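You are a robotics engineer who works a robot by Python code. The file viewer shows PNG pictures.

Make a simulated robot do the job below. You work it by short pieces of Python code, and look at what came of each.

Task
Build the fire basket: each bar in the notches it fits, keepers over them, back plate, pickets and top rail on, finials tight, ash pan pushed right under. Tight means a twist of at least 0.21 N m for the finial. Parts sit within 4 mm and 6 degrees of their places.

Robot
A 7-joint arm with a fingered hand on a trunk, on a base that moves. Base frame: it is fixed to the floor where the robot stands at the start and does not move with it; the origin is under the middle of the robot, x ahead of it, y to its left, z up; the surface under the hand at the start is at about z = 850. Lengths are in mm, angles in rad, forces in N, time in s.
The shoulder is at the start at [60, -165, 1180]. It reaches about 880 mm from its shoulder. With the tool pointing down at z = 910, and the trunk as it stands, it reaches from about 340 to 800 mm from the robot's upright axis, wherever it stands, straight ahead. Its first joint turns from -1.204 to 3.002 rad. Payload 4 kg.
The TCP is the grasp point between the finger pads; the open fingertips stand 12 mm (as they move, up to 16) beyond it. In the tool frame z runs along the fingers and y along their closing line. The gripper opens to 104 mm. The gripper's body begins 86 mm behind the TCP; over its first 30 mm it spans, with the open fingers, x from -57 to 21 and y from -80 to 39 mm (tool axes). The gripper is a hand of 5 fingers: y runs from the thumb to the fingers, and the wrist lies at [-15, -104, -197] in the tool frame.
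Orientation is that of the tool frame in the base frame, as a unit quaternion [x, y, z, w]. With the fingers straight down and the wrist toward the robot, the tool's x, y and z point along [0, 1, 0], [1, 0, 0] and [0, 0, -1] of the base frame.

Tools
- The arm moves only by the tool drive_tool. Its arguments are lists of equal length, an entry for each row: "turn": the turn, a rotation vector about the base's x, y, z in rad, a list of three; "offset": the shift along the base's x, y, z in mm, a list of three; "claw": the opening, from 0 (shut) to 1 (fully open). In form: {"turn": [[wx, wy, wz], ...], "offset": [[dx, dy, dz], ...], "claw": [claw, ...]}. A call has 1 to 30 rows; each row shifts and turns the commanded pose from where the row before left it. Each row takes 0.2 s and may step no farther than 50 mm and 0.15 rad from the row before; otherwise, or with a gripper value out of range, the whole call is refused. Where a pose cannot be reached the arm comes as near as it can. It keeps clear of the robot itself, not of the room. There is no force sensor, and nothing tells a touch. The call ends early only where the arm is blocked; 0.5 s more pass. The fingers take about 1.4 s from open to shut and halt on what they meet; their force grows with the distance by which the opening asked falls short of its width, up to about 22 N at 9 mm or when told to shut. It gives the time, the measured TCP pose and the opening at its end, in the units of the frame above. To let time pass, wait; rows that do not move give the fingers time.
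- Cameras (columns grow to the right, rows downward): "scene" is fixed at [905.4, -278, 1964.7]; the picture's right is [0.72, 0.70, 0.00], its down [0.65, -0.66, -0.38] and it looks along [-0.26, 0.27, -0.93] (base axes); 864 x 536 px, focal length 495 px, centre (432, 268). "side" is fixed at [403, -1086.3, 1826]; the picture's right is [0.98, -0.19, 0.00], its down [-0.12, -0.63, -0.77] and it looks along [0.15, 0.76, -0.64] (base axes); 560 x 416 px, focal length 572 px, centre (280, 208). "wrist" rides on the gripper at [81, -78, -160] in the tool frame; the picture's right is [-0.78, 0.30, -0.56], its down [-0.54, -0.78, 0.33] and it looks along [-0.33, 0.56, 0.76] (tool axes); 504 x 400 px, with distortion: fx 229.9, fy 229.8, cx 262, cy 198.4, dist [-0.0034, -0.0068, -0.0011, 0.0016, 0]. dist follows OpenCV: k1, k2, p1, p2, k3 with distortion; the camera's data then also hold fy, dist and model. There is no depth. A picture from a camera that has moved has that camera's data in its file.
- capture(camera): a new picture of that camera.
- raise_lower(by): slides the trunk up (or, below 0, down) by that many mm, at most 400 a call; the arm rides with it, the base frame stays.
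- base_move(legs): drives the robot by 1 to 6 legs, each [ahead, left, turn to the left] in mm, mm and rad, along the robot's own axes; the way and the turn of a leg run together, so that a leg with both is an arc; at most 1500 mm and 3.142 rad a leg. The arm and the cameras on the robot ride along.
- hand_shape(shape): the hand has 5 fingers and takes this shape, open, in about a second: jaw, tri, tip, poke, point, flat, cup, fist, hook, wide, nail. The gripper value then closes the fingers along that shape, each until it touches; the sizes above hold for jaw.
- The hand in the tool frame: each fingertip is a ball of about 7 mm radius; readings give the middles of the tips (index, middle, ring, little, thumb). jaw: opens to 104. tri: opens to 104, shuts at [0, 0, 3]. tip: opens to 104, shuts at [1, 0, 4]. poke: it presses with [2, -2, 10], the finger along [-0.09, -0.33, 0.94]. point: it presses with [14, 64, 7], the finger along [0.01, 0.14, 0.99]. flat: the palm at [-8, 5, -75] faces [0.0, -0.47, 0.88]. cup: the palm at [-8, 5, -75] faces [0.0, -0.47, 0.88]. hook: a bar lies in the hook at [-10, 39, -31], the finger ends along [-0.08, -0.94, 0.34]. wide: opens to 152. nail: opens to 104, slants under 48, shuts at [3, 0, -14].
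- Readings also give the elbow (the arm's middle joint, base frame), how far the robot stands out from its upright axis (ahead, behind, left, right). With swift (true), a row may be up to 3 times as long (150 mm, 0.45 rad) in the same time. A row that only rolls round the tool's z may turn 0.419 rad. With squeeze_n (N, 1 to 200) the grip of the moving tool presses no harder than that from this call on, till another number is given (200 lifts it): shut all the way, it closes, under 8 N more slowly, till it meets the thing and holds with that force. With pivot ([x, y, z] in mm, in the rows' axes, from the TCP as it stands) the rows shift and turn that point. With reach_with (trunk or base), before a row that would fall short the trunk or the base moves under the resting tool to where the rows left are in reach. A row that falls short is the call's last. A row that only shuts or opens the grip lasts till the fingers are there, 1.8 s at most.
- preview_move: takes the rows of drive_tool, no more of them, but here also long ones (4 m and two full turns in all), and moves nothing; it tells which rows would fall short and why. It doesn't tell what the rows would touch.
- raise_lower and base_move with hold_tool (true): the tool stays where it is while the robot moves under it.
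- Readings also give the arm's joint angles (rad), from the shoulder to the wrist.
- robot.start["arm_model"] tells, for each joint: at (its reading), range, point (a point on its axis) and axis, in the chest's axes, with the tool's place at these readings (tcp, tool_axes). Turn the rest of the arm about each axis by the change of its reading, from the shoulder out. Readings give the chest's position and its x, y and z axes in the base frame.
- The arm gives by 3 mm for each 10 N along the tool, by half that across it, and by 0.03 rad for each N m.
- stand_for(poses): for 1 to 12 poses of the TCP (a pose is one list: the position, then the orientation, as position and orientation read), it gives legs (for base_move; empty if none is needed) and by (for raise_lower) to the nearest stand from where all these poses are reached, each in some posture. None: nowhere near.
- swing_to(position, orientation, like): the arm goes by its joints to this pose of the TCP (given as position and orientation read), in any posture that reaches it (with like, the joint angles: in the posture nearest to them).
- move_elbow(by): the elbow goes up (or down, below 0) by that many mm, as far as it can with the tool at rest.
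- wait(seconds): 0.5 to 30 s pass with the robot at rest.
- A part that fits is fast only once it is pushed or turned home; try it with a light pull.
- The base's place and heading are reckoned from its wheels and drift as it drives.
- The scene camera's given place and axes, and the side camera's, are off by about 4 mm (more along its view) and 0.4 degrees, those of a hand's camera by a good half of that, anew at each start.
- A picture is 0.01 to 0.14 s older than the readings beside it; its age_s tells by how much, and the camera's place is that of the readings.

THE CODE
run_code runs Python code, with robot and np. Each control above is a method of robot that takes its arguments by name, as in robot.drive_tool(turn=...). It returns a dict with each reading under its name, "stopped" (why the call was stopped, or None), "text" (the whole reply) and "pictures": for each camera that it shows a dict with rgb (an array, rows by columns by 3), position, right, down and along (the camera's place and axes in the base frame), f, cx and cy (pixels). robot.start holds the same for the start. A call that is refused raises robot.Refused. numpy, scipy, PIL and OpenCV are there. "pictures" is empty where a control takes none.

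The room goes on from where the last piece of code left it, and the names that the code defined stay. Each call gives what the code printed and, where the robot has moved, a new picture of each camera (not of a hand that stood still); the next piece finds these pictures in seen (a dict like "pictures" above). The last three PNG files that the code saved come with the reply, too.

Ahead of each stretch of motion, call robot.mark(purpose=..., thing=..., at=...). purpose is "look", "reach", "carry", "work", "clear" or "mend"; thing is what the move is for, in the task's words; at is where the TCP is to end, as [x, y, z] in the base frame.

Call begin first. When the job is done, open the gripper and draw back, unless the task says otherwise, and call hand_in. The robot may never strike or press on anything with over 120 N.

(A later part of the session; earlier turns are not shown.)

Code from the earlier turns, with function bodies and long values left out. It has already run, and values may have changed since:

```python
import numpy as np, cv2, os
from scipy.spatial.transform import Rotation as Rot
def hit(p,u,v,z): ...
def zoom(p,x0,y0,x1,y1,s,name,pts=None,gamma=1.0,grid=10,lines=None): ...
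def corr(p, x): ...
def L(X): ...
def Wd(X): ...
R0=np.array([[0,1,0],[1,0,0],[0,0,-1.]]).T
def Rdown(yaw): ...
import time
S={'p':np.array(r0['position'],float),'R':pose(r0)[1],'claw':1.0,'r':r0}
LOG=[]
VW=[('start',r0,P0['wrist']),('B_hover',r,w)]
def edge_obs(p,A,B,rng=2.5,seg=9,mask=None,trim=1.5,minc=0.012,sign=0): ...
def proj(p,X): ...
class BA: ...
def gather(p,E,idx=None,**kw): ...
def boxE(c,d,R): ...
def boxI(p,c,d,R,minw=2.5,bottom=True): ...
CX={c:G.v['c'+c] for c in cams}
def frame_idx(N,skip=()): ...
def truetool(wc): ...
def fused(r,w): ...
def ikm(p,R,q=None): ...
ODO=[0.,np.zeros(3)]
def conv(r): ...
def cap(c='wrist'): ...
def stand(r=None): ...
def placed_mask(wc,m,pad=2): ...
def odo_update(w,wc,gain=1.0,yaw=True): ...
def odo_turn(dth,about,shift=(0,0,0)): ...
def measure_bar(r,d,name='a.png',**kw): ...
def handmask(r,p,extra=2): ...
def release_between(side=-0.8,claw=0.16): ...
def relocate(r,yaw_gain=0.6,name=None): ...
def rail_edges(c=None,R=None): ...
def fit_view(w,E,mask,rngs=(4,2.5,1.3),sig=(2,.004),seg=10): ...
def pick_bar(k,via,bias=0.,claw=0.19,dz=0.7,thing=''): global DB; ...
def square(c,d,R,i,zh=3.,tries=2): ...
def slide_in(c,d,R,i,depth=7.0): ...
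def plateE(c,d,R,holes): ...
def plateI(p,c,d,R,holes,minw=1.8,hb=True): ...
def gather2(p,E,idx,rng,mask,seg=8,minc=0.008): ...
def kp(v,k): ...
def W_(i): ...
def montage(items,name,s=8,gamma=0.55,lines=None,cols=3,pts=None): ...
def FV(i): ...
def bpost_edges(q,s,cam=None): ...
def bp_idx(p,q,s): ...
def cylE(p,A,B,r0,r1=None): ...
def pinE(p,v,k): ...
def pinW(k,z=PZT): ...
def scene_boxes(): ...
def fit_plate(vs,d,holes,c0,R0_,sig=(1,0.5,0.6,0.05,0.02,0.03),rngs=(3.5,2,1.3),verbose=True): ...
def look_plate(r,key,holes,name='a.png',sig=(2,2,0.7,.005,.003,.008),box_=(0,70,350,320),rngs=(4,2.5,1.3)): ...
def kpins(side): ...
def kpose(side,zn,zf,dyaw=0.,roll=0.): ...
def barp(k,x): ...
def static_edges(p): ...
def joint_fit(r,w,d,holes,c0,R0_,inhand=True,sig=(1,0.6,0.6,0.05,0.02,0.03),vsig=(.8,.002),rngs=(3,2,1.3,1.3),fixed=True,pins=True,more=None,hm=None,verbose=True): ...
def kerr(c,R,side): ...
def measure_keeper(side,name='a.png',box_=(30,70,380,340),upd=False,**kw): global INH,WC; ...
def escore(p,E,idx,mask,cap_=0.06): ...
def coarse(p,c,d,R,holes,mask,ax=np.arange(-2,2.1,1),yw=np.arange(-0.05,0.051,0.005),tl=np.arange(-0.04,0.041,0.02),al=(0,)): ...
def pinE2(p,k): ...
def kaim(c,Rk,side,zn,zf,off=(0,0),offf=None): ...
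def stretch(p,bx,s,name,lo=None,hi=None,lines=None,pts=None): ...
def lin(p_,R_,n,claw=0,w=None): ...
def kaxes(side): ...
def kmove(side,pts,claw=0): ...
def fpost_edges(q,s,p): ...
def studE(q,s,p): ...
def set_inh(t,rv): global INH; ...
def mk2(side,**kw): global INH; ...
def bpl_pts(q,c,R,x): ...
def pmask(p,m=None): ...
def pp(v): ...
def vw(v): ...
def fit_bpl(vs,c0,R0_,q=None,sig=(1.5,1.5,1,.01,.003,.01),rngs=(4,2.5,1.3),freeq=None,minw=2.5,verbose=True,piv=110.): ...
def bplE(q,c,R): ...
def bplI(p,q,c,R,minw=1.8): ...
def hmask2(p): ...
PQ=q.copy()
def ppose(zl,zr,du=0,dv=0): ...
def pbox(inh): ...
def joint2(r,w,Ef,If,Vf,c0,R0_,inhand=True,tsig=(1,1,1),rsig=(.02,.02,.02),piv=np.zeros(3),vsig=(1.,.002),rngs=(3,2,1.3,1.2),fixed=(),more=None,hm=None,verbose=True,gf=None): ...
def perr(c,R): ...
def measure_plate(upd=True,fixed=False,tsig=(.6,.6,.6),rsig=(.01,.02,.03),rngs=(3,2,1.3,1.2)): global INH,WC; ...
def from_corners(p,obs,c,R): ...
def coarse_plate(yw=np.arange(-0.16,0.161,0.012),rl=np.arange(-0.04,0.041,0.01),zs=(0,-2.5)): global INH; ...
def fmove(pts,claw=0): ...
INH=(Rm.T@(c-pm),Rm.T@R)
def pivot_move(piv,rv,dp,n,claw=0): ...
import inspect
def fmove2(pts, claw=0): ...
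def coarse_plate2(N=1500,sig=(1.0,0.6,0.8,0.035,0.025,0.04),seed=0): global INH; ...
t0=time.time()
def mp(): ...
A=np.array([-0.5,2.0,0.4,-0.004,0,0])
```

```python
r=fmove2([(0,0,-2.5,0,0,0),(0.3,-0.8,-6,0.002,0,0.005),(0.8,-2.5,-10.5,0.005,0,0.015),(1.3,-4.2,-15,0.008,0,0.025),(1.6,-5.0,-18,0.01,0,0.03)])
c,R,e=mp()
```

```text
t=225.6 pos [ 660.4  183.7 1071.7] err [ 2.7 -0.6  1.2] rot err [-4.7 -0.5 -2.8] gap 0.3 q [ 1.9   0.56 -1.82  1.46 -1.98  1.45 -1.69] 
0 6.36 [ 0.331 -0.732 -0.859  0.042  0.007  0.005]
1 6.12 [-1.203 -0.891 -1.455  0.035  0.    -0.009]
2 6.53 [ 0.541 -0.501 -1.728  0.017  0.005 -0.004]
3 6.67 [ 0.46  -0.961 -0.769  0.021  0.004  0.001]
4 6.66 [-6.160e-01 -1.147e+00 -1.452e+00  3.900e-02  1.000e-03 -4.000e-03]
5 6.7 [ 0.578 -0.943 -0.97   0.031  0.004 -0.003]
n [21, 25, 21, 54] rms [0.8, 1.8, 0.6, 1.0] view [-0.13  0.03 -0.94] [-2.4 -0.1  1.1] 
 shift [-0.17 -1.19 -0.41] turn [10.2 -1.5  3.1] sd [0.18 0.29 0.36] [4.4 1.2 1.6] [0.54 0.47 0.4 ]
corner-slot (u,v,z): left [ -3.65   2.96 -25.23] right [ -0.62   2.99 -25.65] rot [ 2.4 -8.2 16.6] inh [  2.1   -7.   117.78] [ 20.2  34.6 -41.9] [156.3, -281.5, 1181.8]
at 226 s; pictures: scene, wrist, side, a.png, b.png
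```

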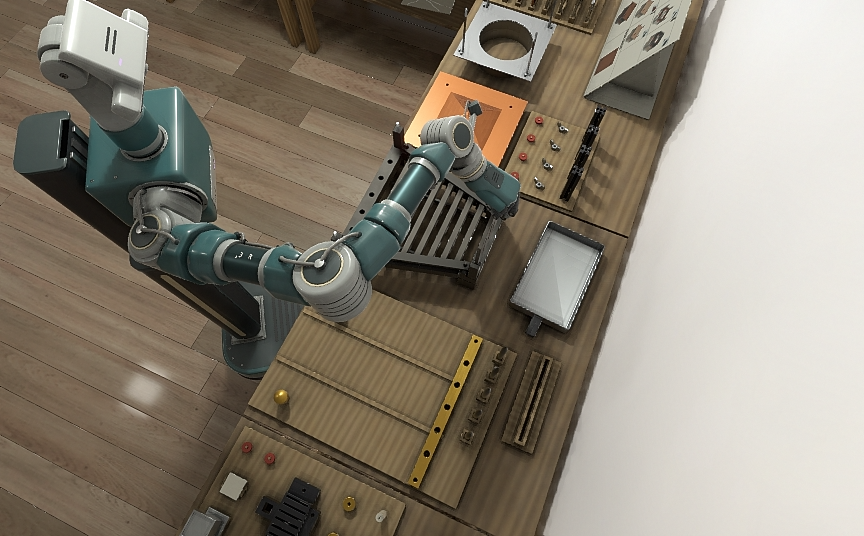

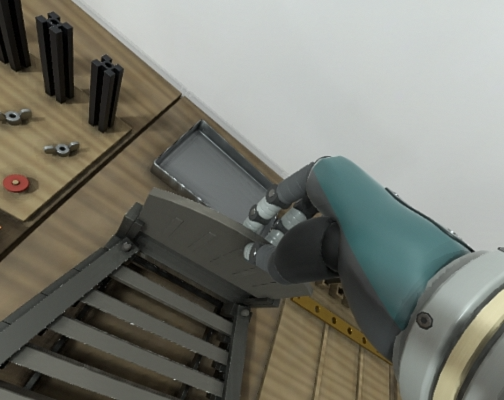

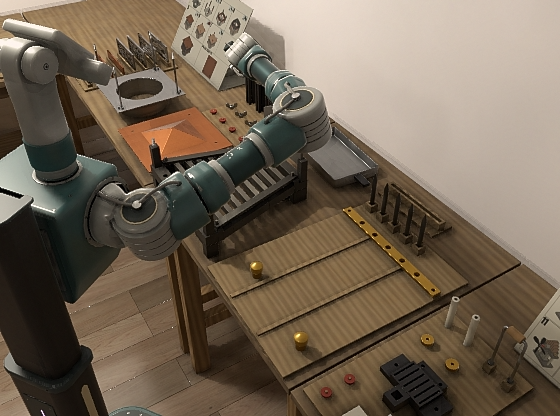

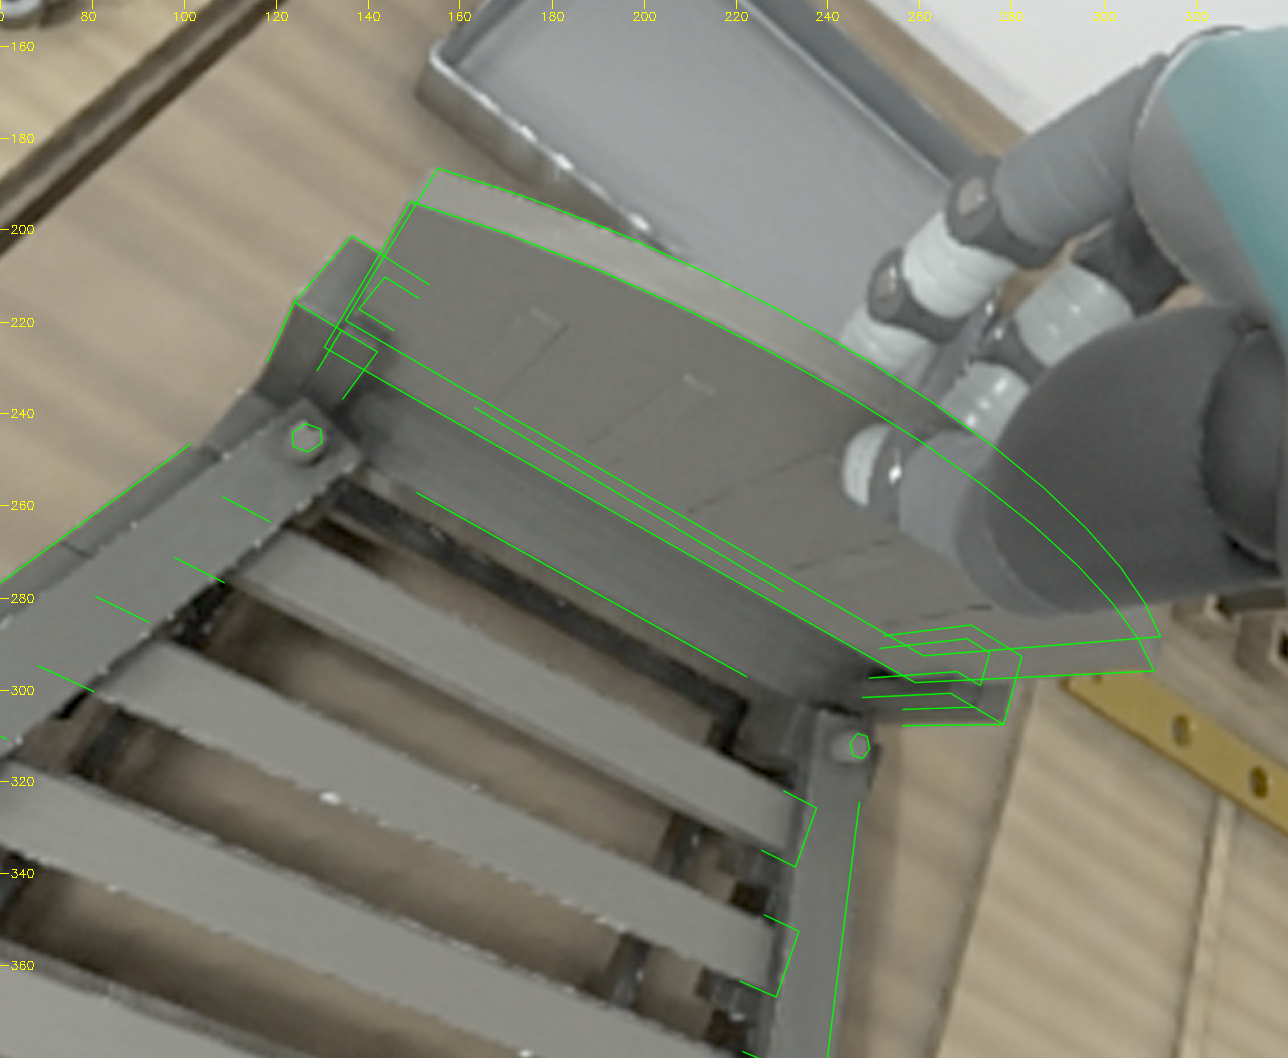

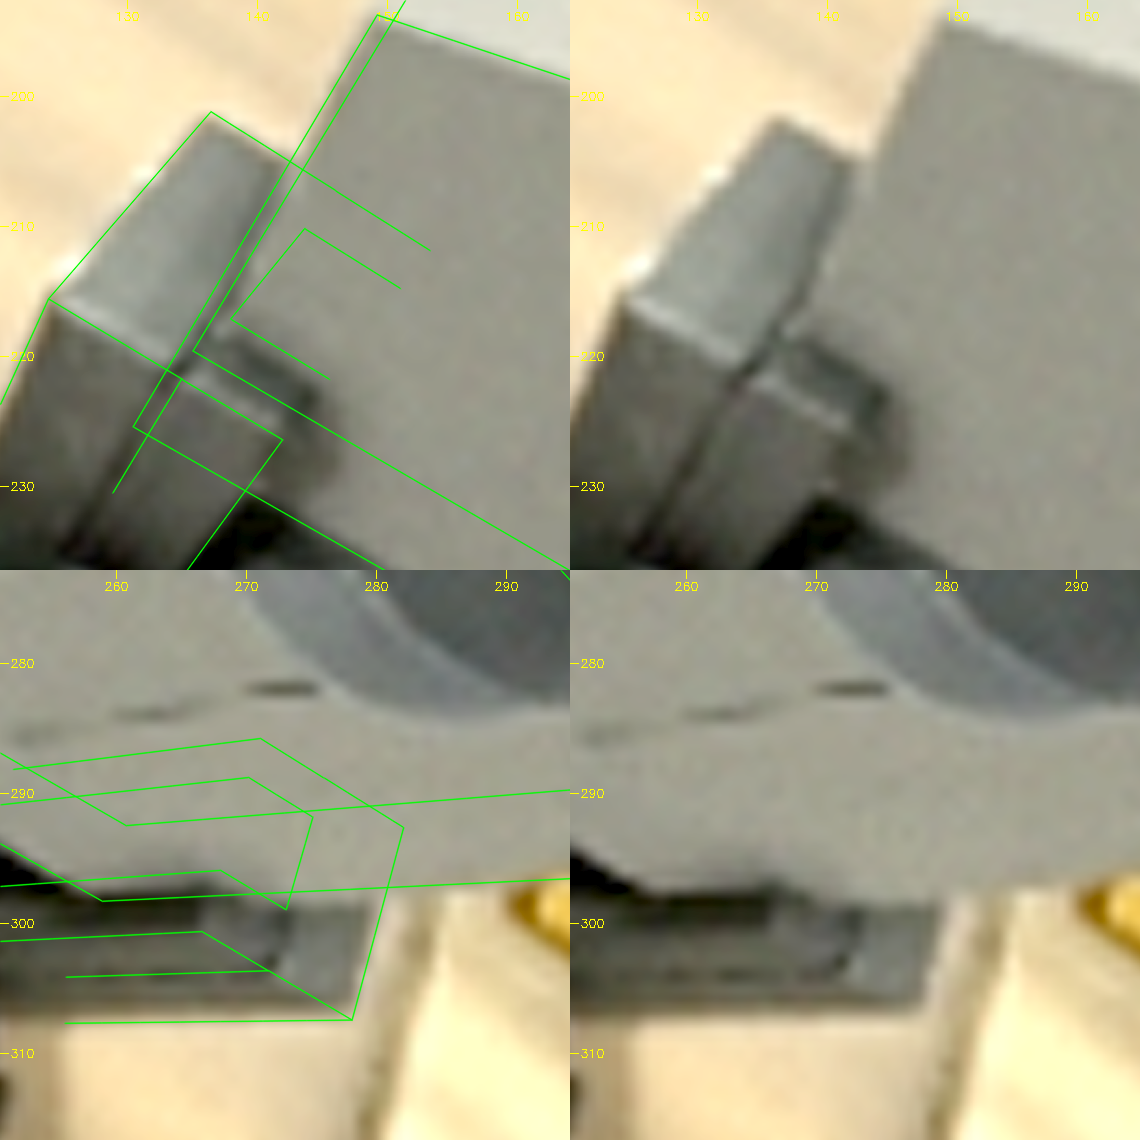

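```python
r=fmove2([(0,-0.4,-5,0,0,0),(0,-1.0,-14,0,0,0),(0,-1.4,-24,0,0,0),(0,-1.5,-32,0,0,0),(0,-1.5,-37,0,0,0),(0,-1.5,-39.5,0,0,0)])
c,R,e=mp()
```

```text
t=227.0 pos [ 659.5  179.6 1038.6] err [ 1.2 -3.3  7.6] rot err [ 0.5 -3.8 -7.1] gap 0.0 q [ 1.84  0.57 -1.84  1.48 -2.03  1.42 -1.64] 
0 6.7 [ 0.957 -0.068  0.335 -0.011  0.002 -0.015]
1 7.0 [ 1.116 -0.325  0.61   0.009  0.004 -0.009]
2 7.14 [ 0.231  0.131 -0.289  0.027  0.001  0.002]
3 7.53 [ 0.604 -0.209  0.326  0.036  0.002  0.007]
4 7.4 [ 0.624  0.366 -0.18   0.038  0.009  0.005]
5 7.45 [ 1.114  0.005 -0.473  0.036  0.003  0.004]
n [17, 32, 25, 55] rms [0.7, 1.5, 0.7, 1.0] view [-0.1  -0.57 -0.84] [-0.1  0.9  1.4] 
 shift [ 0.04 -0.23  0.18] turn [-3.   1.  -0.7] sd [0.19 0.25 0.36] [3.9 1.3 1.5] [0.47 0.42 0.3 ]
corner-slot (u,v,z): left [ -3.39   4.48 -55.38] right [-5.000e-02  4.660e+00 -6.257e+01] rot [ 39.4 -10.3  18.1] inh [  6.6   -7.25 117.92] [ 53.   38.3 -38.7] [155.8, -285.3, 1182.3]
at 227 s; pictures: scene, wrist, side, a.png, b.png
```

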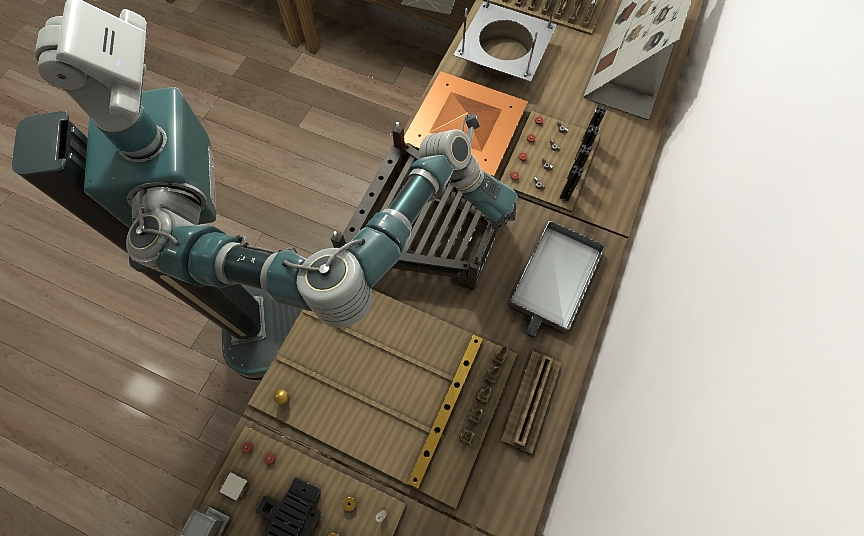

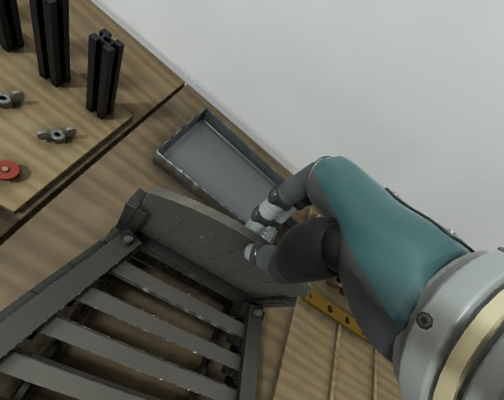

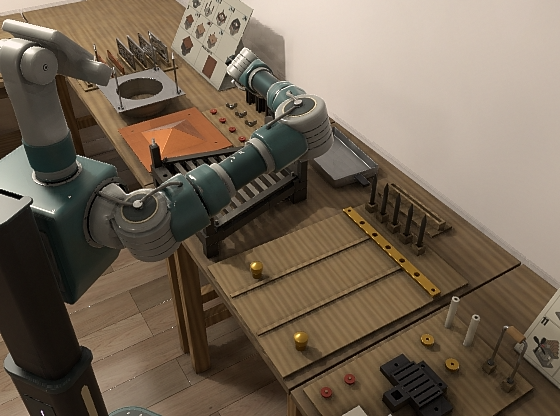

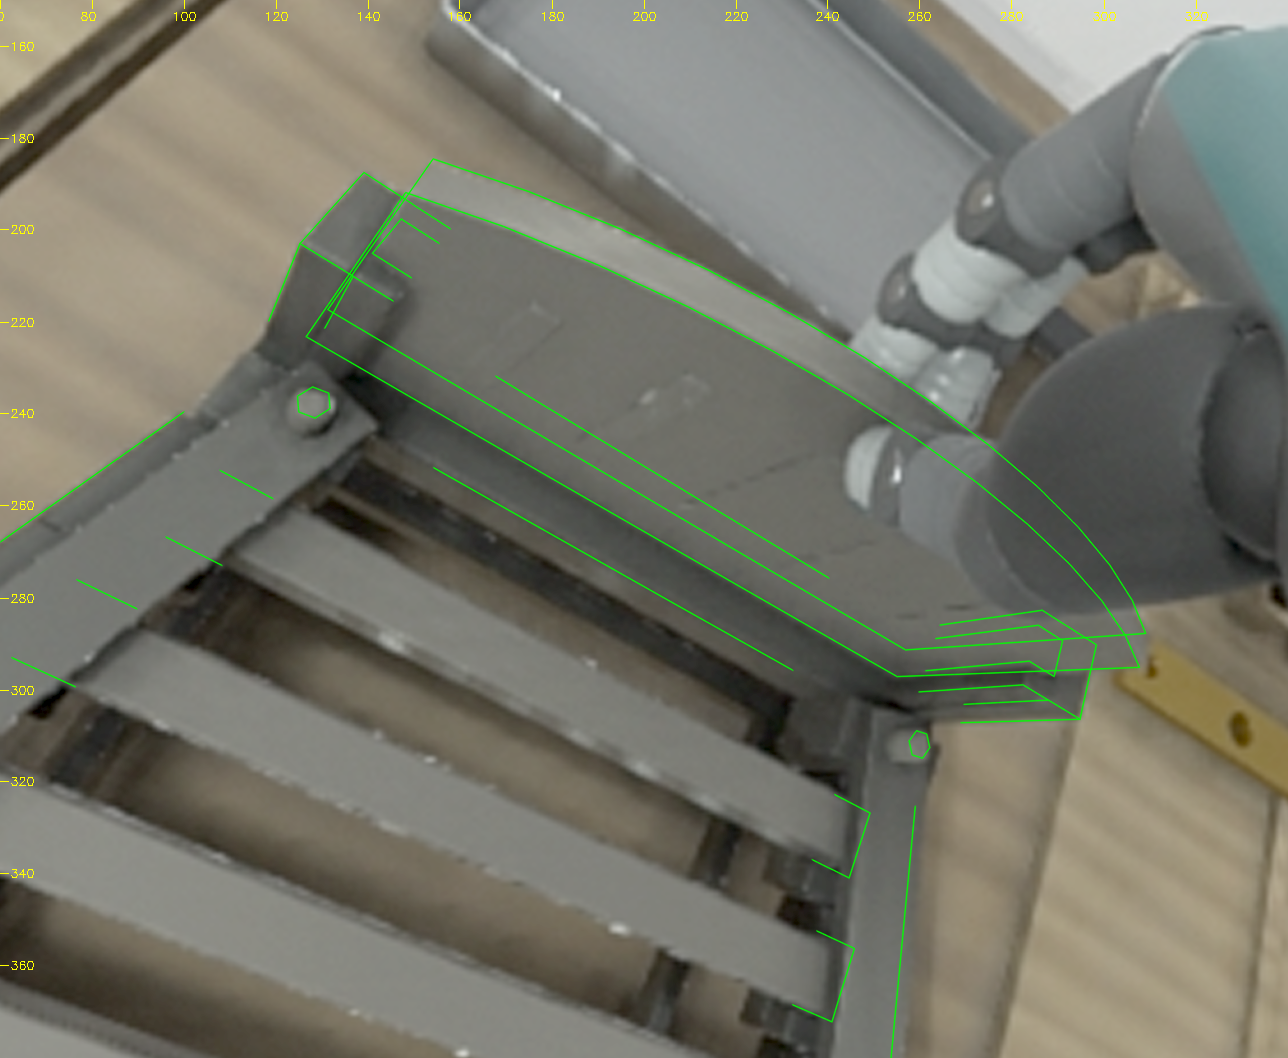

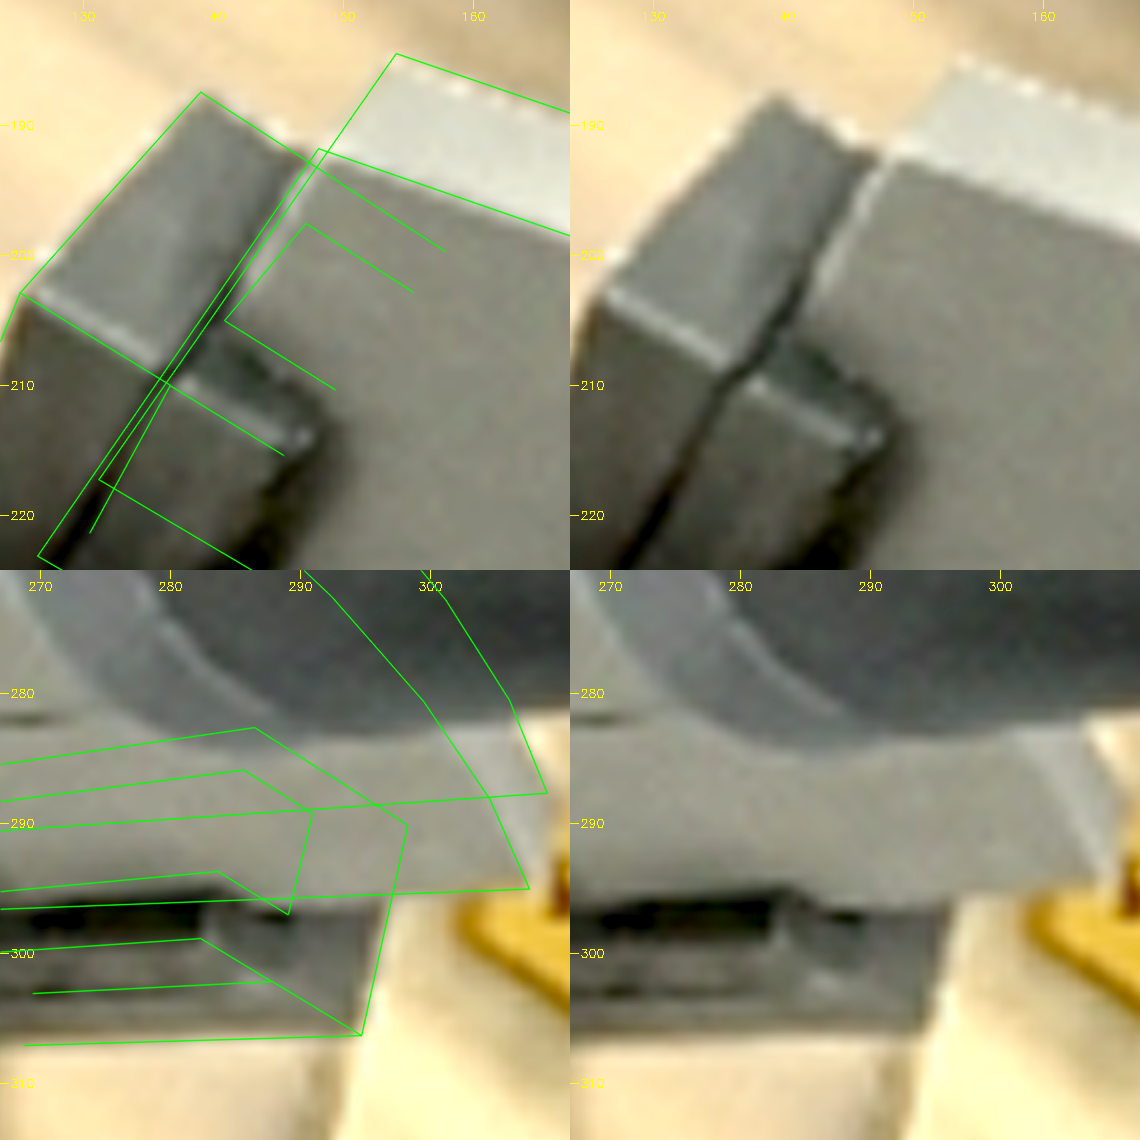

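```python
print(LOG[-1]['text']); print(LOG[-2]['text'])
zoom(cap('side')[0],130,20,400,260,4.5,'a.png',gamma=0.6,grid=20)
zoom(cap('scene')[0],280,90,560,340,4.2,'b.png',gamma=0.6,grid=20)
```

```text
clock: 227.0
position: [659.2, 183.0, 1038.6]
orientation: [0.544, 0.839, 0.016, 0.02]
finger_gap: 0.0
shape: tri
fingertips: [[6.7, 8.0, 4.3], [-4.9, 6.6, 3.8], [-25.0, -4.6, -65.1], [-37.2, -5.9, -70.8], [-0.4, -9.0, 3.2]]
joint angles: [1.845, 0.574, -1.84, 1.485, -2.033, 1.415, -1.637]
elbow: [620.6, -186.3, 1255.0]
joints allow a turn about the tool's z of: [1.571, -1.047]
trunk travel left (down, up): [-678.0, 232.0]
robot x, y, heading: [147.6, -286.8, 0.971]
stands out: [715.0, 240.0, 240.0, 414.0]
chest position: [155.8, -285.3, 1182.3]
chest axes: [[0.5636, 0.826, -0.003], [-0.826, 0.5637, 0.0036], [0.0047, 0.0005, 1.0]]
clock: 225.6
position: [660.1, 187.1, 1071.7]
orientation: [0.542, 0.84, 0.013, 0.02]
finger_gap: 0.3
shape: tri
fingertips: [[10.0, 7.6, 3.5], [-15.1, 7.3, 4.0], [-25.0, -4.6, -65.1], [-37.2, -5.9, -70.8], [-0.4, -9.0, 3.2]]
joint angles: [1.897, 0.565, -1.817, 1.463, -1.984, 1.454, -1.686]
elbow: [616.7, -187.6, 1274.2]
joints allow a turn about the tool's z of: [1.396, -1.047]
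trunk travel left (down, up): [-678.0, 232.0]
robot x, y, heading: [147.6, -286.8, 0.971]
stands out: [716.0, 240.0, 240.0, 409.0]
chest position: [156.3, -281.5, 1181.8]
chest axes: [[0.5631, 0.8264, -0.005], [-0.8264, 0.5631, 0.0027], [0.0051, 0.0026, 1.0]]
at 227 s; pictures: a.png, b.png
```

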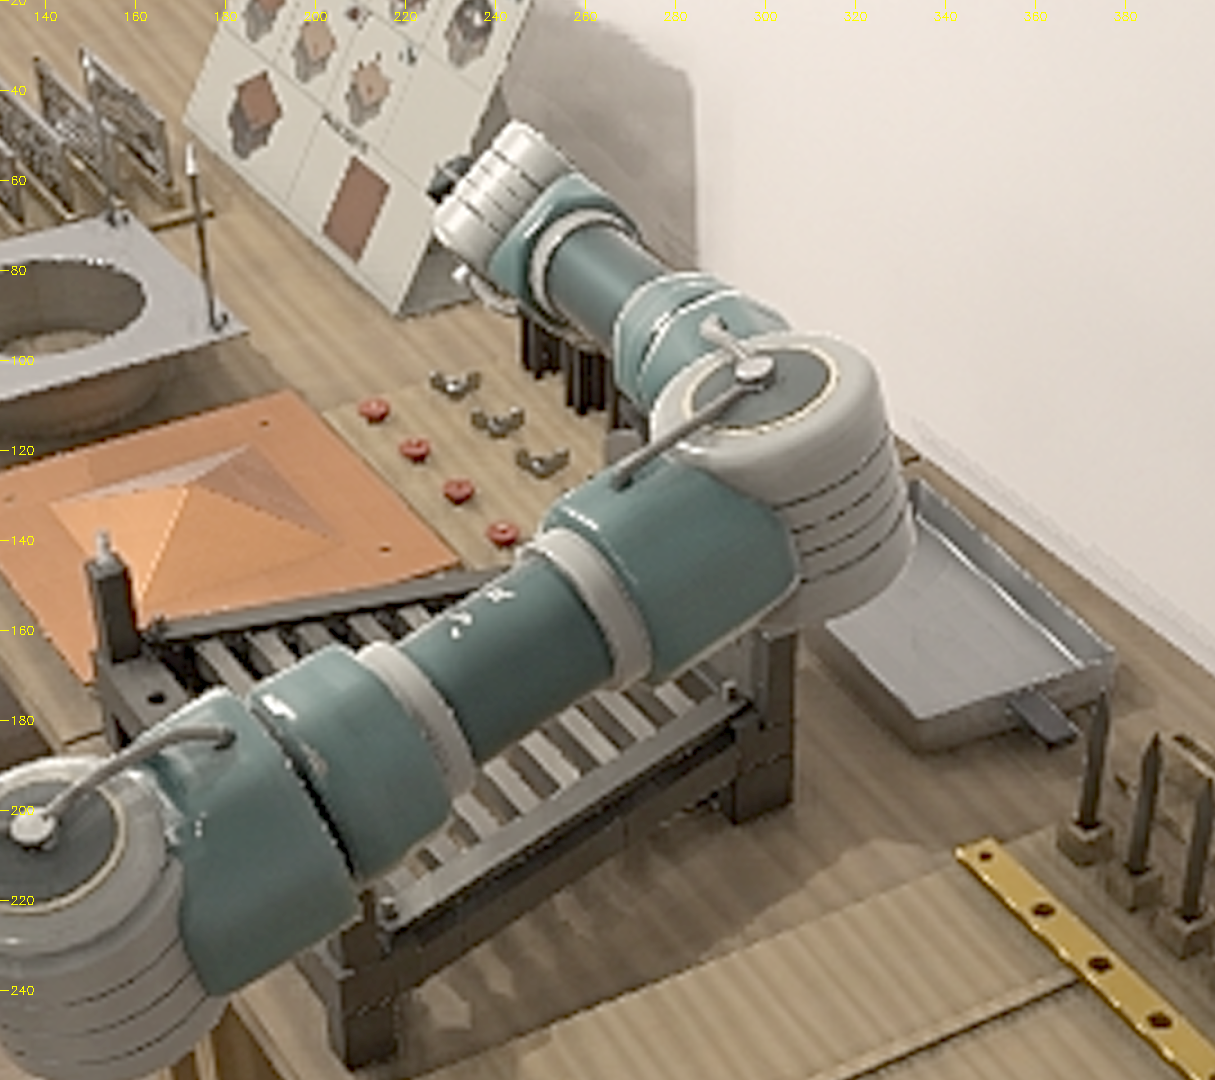

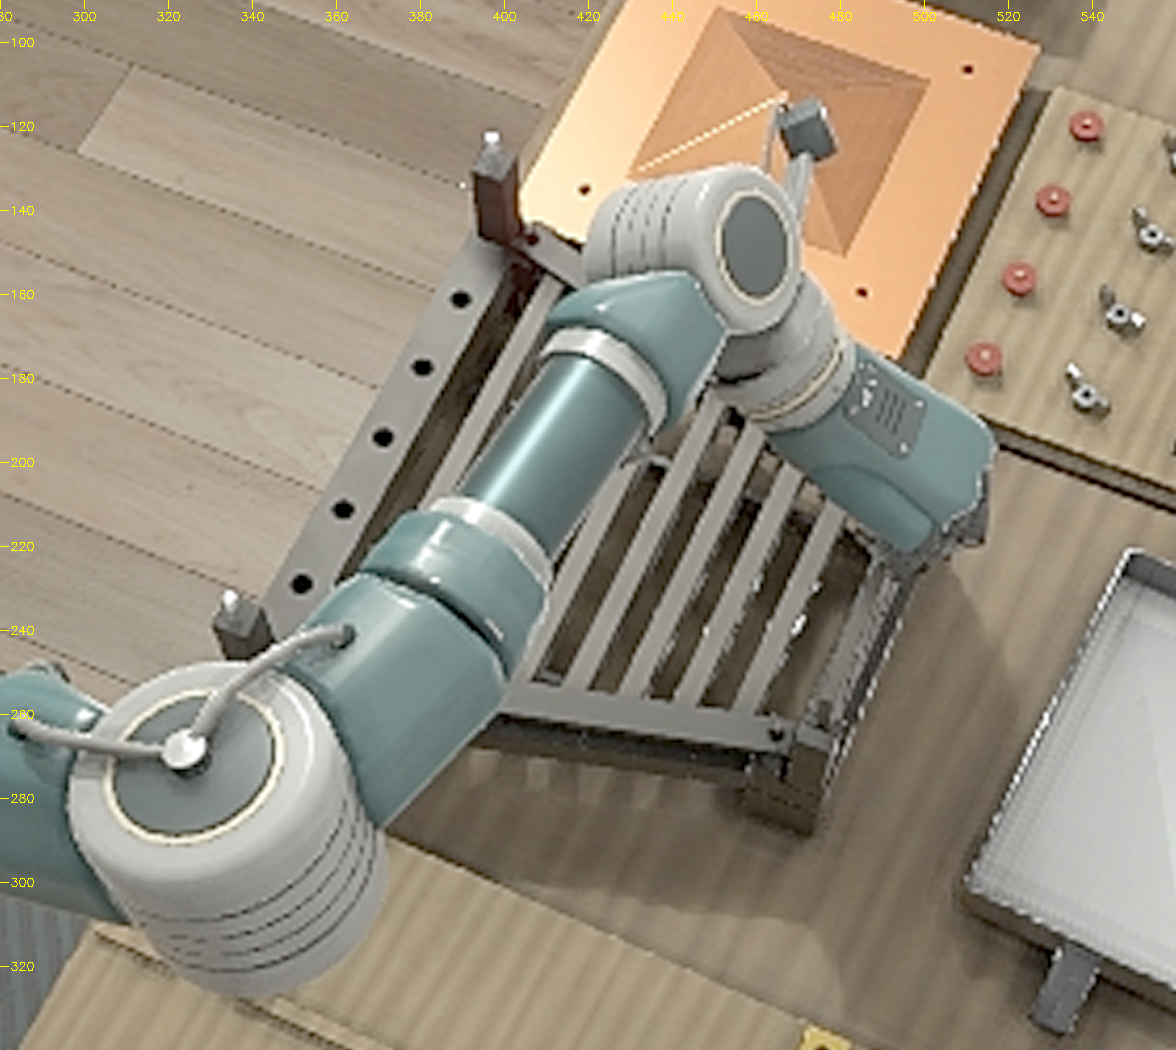

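```python
pc=Wd([810.5,-380,920])
for i in range(len(VW)):
    w=W_(i); X=np.array([Wd([810.5,b,z]) for b in (-287.7,-472.1) for z in (870,978)]); 
    if ((X-w['position'])@w['along']).min()<20: continue
    uv=proj(w,X); ins=(uv[:,0]>0)&(uv[:,0]<504)&(uv[:,1]>0)&(uv[:,1]<400)
    if ins.sum()>=2 and np.linalg.norm(w['position']-pc)<420: print(i,VW[i][0],np.round(L(w['position'])),round(np.linalg.norm(w['position']-pc)),uv.round().tolist())
```

```text
20 g [ 543. -356. 1044.] 296 [[200.0, 33.0], [249.0, -86.0], [314.0, 135.0], [390.0, 78.0]]
29 g [ 509. -342. 1044.] 328 [[221.0, 32.0], [273.0, -75.0], [324.0, 127.0], [397.0, 73.0]]
33 g [ 612. -363. 1043.] 234 [[161.0, 56.0], [202.0, -87.0], [301.0, 167.0], [388.0, 112.0]]
36 g [ 473. -364. 1043.] 360 [[218.0, 5.0], [266.0, -103.0], [318.0, 102.0], [385.0, 43.0]]
40 keep1 [ 433. -366. 1056.] 402 [[218.0, 2.0], [260.0, -95.0], [311.0, 90.0], [370.0, 33.0]]
41 keep1 [ 434. -366. 1035.] 394 [[224.0, -13.0], [272.0, -120.0], [321.0, 81.0], [385.0, 19.0]]
42 keep1 [ 434. -366. 1032.] 393 [[225.0, -15.0], [273.0, -124.0], [322.0, 80.0], [387.0, 18.0]]
49 k [ 589.  -76. 1105.] 419 [[122.0, 22.0], [137.0, -89.0], [218.0, 10.0], [252.0, -64.0]]
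50 k [ 589.  -76. 1105.] 419 [[122.0, 22.0], [137.0, -89.0], [218.0, 10.0], [251.0, -64.0]]
51 k [ 589.  -77. 1105.] 418 [[122.0, 22.0], [138.0, -89.0], [219.0, 10.0], [253.0, -63.0]]
52 k [ 587.  -79. 1098.] 415 [[124.0, 19.0], [138.0, -96.0], [221.0, 6.0], [255.0, -71.0]]
57 reloc [ 526. -242. 1170.] 403 [[262.0, 172.0], [303.0, 141.0], [326.0, 241.0], [378.0, 227.0]]
68 plate [ 829. -264. 1165.] 272 [[107.0, 328.0], [113.0, 346.0], [255.0, 385.0], [321.0, 419.0]]
69 plate [ 831. -266. 1126.] 236 [[106.0, 333.0], [112.0, 359.0], [272.0, 395.0], [358.0, 440.0]]
70 plate [ 829. -265. 1172.] 278 [[106.0, 326.0], [111.0, 342.0], [251.0, 382.0], [314.0, 415.0]]
at 227 s; pictures: none, as the robot has not moved
```

```python
zoom(W_(33),130,0,430,200,4.2,'a.png',gamma=0.6,grid=20)
zoom(W_(69),70,290,330,400,5,'b.png',gamma=0.6,grid=20)
zoom(W_(57),240,125,400,260,7,'c.png',gamma=0.6,grid=20)
```

```text
at 227 s; pictures: a.png, b.png, c.png
```

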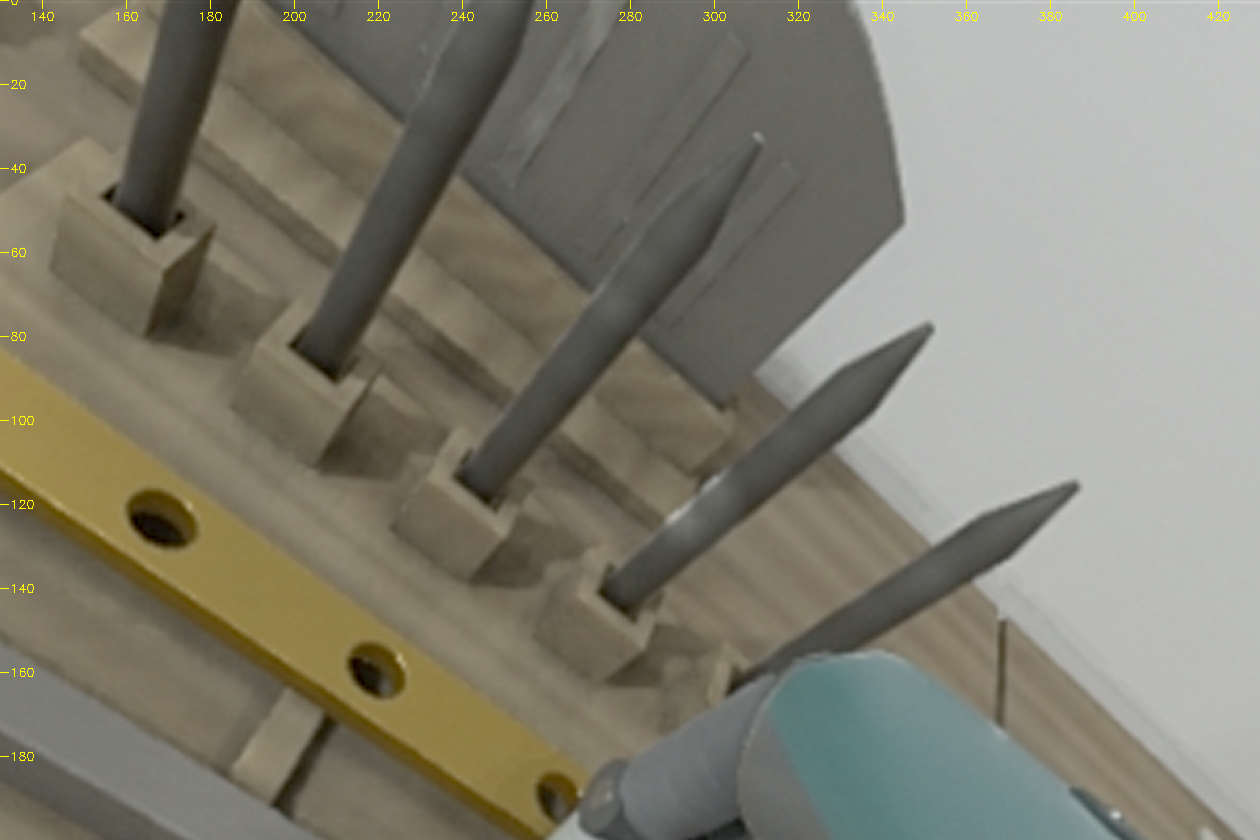

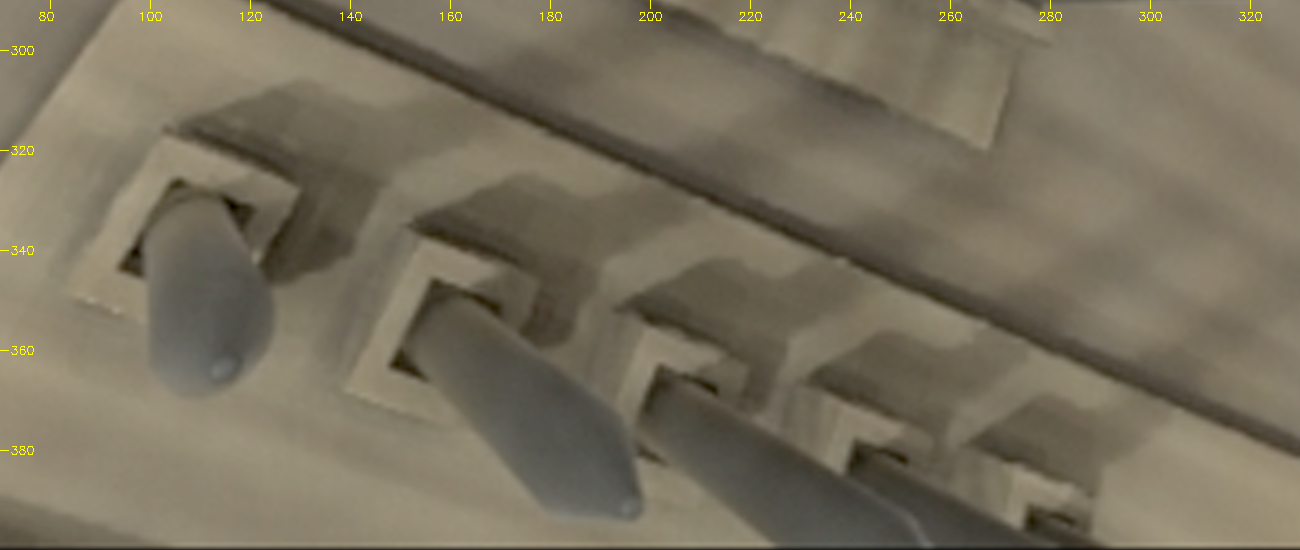

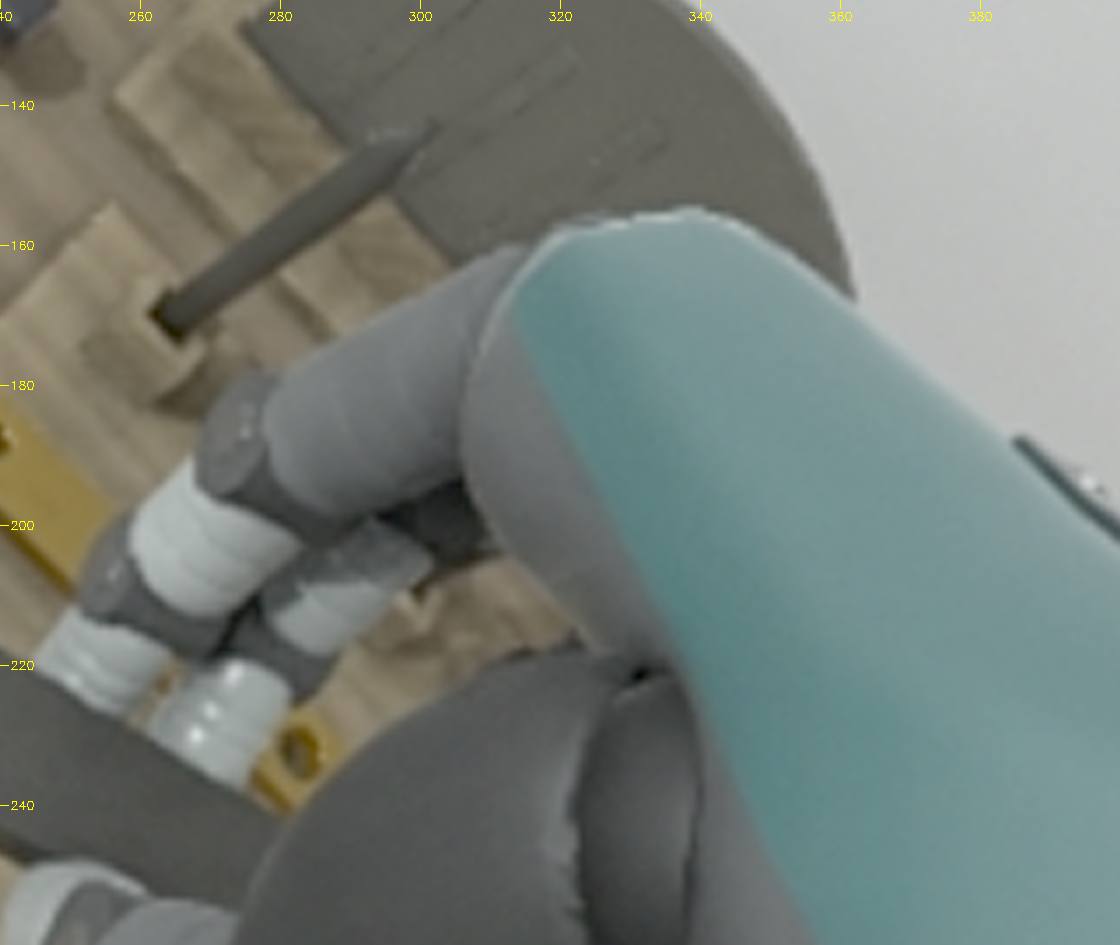

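```python
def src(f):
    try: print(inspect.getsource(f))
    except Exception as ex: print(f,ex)
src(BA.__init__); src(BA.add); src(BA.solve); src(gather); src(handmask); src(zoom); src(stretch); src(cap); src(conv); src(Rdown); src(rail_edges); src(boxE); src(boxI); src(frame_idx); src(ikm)
print(ODO, R0)
```

```text
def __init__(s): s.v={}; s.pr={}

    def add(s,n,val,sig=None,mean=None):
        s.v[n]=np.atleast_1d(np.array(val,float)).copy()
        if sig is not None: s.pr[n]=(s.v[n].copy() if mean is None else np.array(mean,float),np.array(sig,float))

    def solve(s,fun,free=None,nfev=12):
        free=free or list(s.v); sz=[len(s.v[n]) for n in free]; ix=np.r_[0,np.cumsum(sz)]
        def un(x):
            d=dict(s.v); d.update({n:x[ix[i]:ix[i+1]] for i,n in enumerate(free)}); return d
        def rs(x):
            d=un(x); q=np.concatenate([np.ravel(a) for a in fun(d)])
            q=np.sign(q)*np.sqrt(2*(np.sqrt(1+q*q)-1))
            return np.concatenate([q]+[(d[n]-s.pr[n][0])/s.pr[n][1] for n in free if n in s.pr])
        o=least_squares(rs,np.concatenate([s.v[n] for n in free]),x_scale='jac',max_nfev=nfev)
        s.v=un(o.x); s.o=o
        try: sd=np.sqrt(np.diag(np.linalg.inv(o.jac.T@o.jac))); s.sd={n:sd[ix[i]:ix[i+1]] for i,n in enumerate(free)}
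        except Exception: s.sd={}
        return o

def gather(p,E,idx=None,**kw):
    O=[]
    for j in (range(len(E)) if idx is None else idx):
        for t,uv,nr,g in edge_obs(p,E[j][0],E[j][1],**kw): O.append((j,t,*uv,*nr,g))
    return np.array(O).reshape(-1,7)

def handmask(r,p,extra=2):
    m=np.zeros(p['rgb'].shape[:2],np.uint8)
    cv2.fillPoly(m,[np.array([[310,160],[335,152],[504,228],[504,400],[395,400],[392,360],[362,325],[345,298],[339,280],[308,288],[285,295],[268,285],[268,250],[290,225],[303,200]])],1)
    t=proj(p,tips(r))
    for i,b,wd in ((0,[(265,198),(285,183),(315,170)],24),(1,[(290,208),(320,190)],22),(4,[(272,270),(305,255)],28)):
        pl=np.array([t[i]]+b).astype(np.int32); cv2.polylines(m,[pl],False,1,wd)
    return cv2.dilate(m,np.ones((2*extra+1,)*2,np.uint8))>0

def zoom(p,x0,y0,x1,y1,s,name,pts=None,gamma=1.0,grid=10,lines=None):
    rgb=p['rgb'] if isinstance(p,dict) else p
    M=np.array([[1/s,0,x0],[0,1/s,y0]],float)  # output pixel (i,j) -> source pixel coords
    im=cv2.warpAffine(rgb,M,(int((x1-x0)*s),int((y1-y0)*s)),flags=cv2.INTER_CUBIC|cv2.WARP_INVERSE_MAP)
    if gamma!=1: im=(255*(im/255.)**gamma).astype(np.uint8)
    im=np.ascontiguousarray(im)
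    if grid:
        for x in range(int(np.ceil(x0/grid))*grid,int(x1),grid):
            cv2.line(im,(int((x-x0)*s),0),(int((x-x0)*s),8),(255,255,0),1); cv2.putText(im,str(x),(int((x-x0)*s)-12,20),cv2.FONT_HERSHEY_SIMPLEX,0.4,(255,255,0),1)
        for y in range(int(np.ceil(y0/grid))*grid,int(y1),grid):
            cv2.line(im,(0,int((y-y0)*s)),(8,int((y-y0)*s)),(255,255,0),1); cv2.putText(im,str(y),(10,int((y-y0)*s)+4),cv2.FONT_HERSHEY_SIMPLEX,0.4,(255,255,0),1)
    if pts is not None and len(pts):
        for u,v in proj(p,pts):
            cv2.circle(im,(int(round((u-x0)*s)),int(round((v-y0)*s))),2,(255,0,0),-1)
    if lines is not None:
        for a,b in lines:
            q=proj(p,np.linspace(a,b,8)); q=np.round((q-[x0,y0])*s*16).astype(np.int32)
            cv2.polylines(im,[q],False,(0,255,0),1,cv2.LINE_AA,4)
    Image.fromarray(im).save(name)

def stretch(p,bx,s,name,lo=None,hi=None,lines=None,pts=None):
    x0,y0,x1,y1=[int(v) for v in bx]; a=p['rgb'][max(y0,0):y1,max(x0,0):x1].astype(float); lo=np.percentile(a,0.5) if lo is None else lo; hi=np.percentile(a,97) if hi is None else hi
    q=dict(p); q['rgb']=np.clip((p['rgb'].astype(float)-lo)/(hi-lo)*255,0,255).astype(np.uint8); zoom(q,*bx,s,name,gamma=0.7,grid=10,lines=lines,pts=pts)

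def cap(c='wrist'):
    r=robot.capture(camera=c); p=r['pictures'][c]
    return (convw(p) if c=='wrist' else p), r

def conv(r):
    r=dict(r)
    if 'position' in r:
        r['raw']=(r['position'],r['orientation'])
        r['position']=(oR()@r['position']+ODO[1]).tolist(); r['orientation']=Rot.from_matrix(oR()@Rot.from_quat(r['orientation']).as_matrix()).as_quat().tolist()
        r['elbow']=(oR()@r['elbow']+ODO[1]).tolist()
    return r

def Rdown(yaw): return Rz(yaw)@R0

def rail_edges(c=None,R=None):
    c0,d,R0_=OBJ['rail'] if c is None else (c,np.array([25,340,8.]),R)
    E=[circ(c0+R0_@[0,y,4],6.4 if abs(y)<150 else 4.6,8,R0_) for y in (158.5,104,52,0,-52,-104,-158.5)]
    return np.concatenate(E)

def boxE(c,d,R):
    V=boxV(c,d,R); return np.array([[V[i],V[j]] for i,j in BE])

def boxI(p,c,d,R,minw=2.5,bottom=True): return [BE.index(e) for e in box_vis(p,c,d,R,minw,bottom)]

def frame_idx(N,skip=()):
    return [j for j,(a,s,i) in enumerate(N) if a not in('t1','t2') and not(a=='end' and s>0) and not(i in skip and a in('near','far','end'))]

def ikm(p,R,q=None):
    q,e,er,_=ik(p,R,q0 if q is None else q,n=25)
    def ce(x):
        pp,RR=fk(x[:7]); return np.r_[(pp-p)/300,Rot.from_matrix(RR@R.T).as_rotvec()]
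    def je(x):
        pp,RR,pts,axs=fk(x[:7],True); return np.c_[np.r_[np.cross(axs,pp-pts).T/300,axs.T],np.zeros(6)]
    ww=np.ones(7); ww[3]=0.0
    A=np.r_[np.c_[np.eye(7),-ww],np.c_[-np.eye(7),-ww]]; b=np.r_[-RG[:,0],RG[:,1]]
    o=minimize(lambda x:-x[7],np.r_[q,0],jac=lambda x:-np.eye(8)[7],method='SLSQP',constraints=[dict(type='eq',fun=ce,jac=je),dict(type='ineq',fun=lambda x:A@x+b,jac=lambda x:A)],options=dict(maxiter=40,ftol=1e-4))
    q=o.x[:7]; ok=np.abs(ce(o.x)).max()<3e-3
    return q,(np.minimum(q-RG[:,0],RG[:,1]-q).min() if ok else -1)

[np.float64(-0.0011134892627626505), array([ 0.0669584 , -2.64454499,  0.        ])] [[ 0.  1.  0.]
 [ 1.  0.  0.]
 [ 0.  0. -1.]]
at 227 s; pictures: none, as the robot has not moved
```

```python
def pkE(p,A,ax,q,lo=0.):
    # A bottom centre, ax unit axis, q=(r,cyl length,total length,tip radius)
    return np.r_[cylE(p,A+ax*lo,A+ax*(q[1]-1),q[0]),cylE(p,A+ax*q[1],A+ax*(q[2]-0.5),q[0],q[3])]
def pkAx(x):
    A=Wd([x[0],x[1],858.]); T=Wd([x[2],x[3],978.]); return A,(T-A)/np.linalg.norm(T-A)
VI=[33,20,29,36,57,68,69,70]
b=BA(); b.add('q',[5.5,99,120,0.8],[1,5,5,0.6])
for k in range(5): b.add('p%d'%k,[810.5,-287.7-46.1*k]*2,[3,3,6,6])
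for i in VI: b.add('n%d'%i,np.zeros(6),[.8]*3+[.002]*3)
FX=[corr(cap(cn)[0],CX[cn]) for cn in('scene','side')]
# initial tips from the top view
w=W_(69)
for k,uv in ((0,(115,363.5)),(1,(195.5,391))):
    t=L(hit(w,*uv,978)) if hit.__code__.co_argcount>=4 else L(hit(w,uv,978)); print(k,t)
w=W_(33)
for k,uv in ((2,(310,32.5)),(3,(351,78)),(4,(386,115.5))):
    print(k,proj(w,Wd([810.5,-287.7-46.1*k,978])),uv)
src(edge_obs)
```

```text
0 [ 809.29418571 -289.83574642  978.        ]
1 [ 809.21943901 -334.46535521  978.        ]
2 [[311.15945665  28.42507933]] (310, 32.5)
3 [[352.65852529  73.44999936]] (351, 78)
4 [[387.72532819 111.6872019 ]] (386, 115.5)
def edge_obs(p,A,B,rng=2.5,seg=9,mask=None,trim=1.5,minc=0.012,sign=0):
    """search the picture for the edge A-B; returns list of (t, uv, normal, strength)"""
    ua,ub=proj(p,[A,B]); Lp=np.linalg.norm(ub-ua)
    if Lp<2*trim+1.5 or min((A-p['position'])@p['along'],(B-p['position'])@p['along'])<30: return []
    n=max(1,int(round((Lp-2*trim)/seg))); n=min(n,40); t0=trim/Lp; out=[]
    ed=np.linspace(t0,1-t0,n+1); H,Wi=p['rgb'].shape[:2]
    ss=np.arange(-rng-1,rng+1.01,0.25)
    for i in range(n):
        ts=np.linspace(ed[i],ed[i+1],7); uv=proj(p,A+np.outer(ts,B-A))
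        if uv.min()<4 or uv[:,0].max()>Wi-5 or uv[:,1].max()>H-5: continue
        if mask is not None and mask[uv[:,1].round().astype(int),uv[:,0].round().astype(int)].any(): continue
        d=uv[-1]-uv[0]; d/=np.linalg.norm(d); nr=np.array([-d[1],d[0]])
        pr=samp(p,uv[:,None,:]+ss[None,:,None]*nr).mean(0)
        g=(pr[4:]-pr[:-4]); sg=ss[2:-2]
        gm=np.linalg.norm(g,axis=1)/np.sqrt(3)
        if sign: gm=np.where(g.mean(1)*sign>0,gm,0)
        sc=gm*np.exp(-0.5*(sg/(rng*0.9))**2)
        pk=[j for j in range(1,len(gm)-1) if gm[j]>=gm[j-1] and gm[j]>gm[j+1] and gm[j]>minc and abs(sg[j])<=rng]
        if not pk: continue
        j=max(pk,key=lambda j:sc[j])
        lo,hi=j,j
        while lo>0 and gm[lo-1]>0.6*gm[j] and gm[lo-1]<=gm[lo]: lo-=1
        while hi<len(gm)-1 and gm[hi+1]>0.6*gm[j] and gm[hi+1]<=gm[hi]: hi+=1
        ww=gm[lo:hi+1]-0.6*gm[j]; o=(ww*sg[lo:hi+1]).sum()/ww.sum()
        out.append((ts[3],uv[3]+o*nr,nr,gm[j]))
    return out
at 227 s; pictures: none, as the robot has not moved
```

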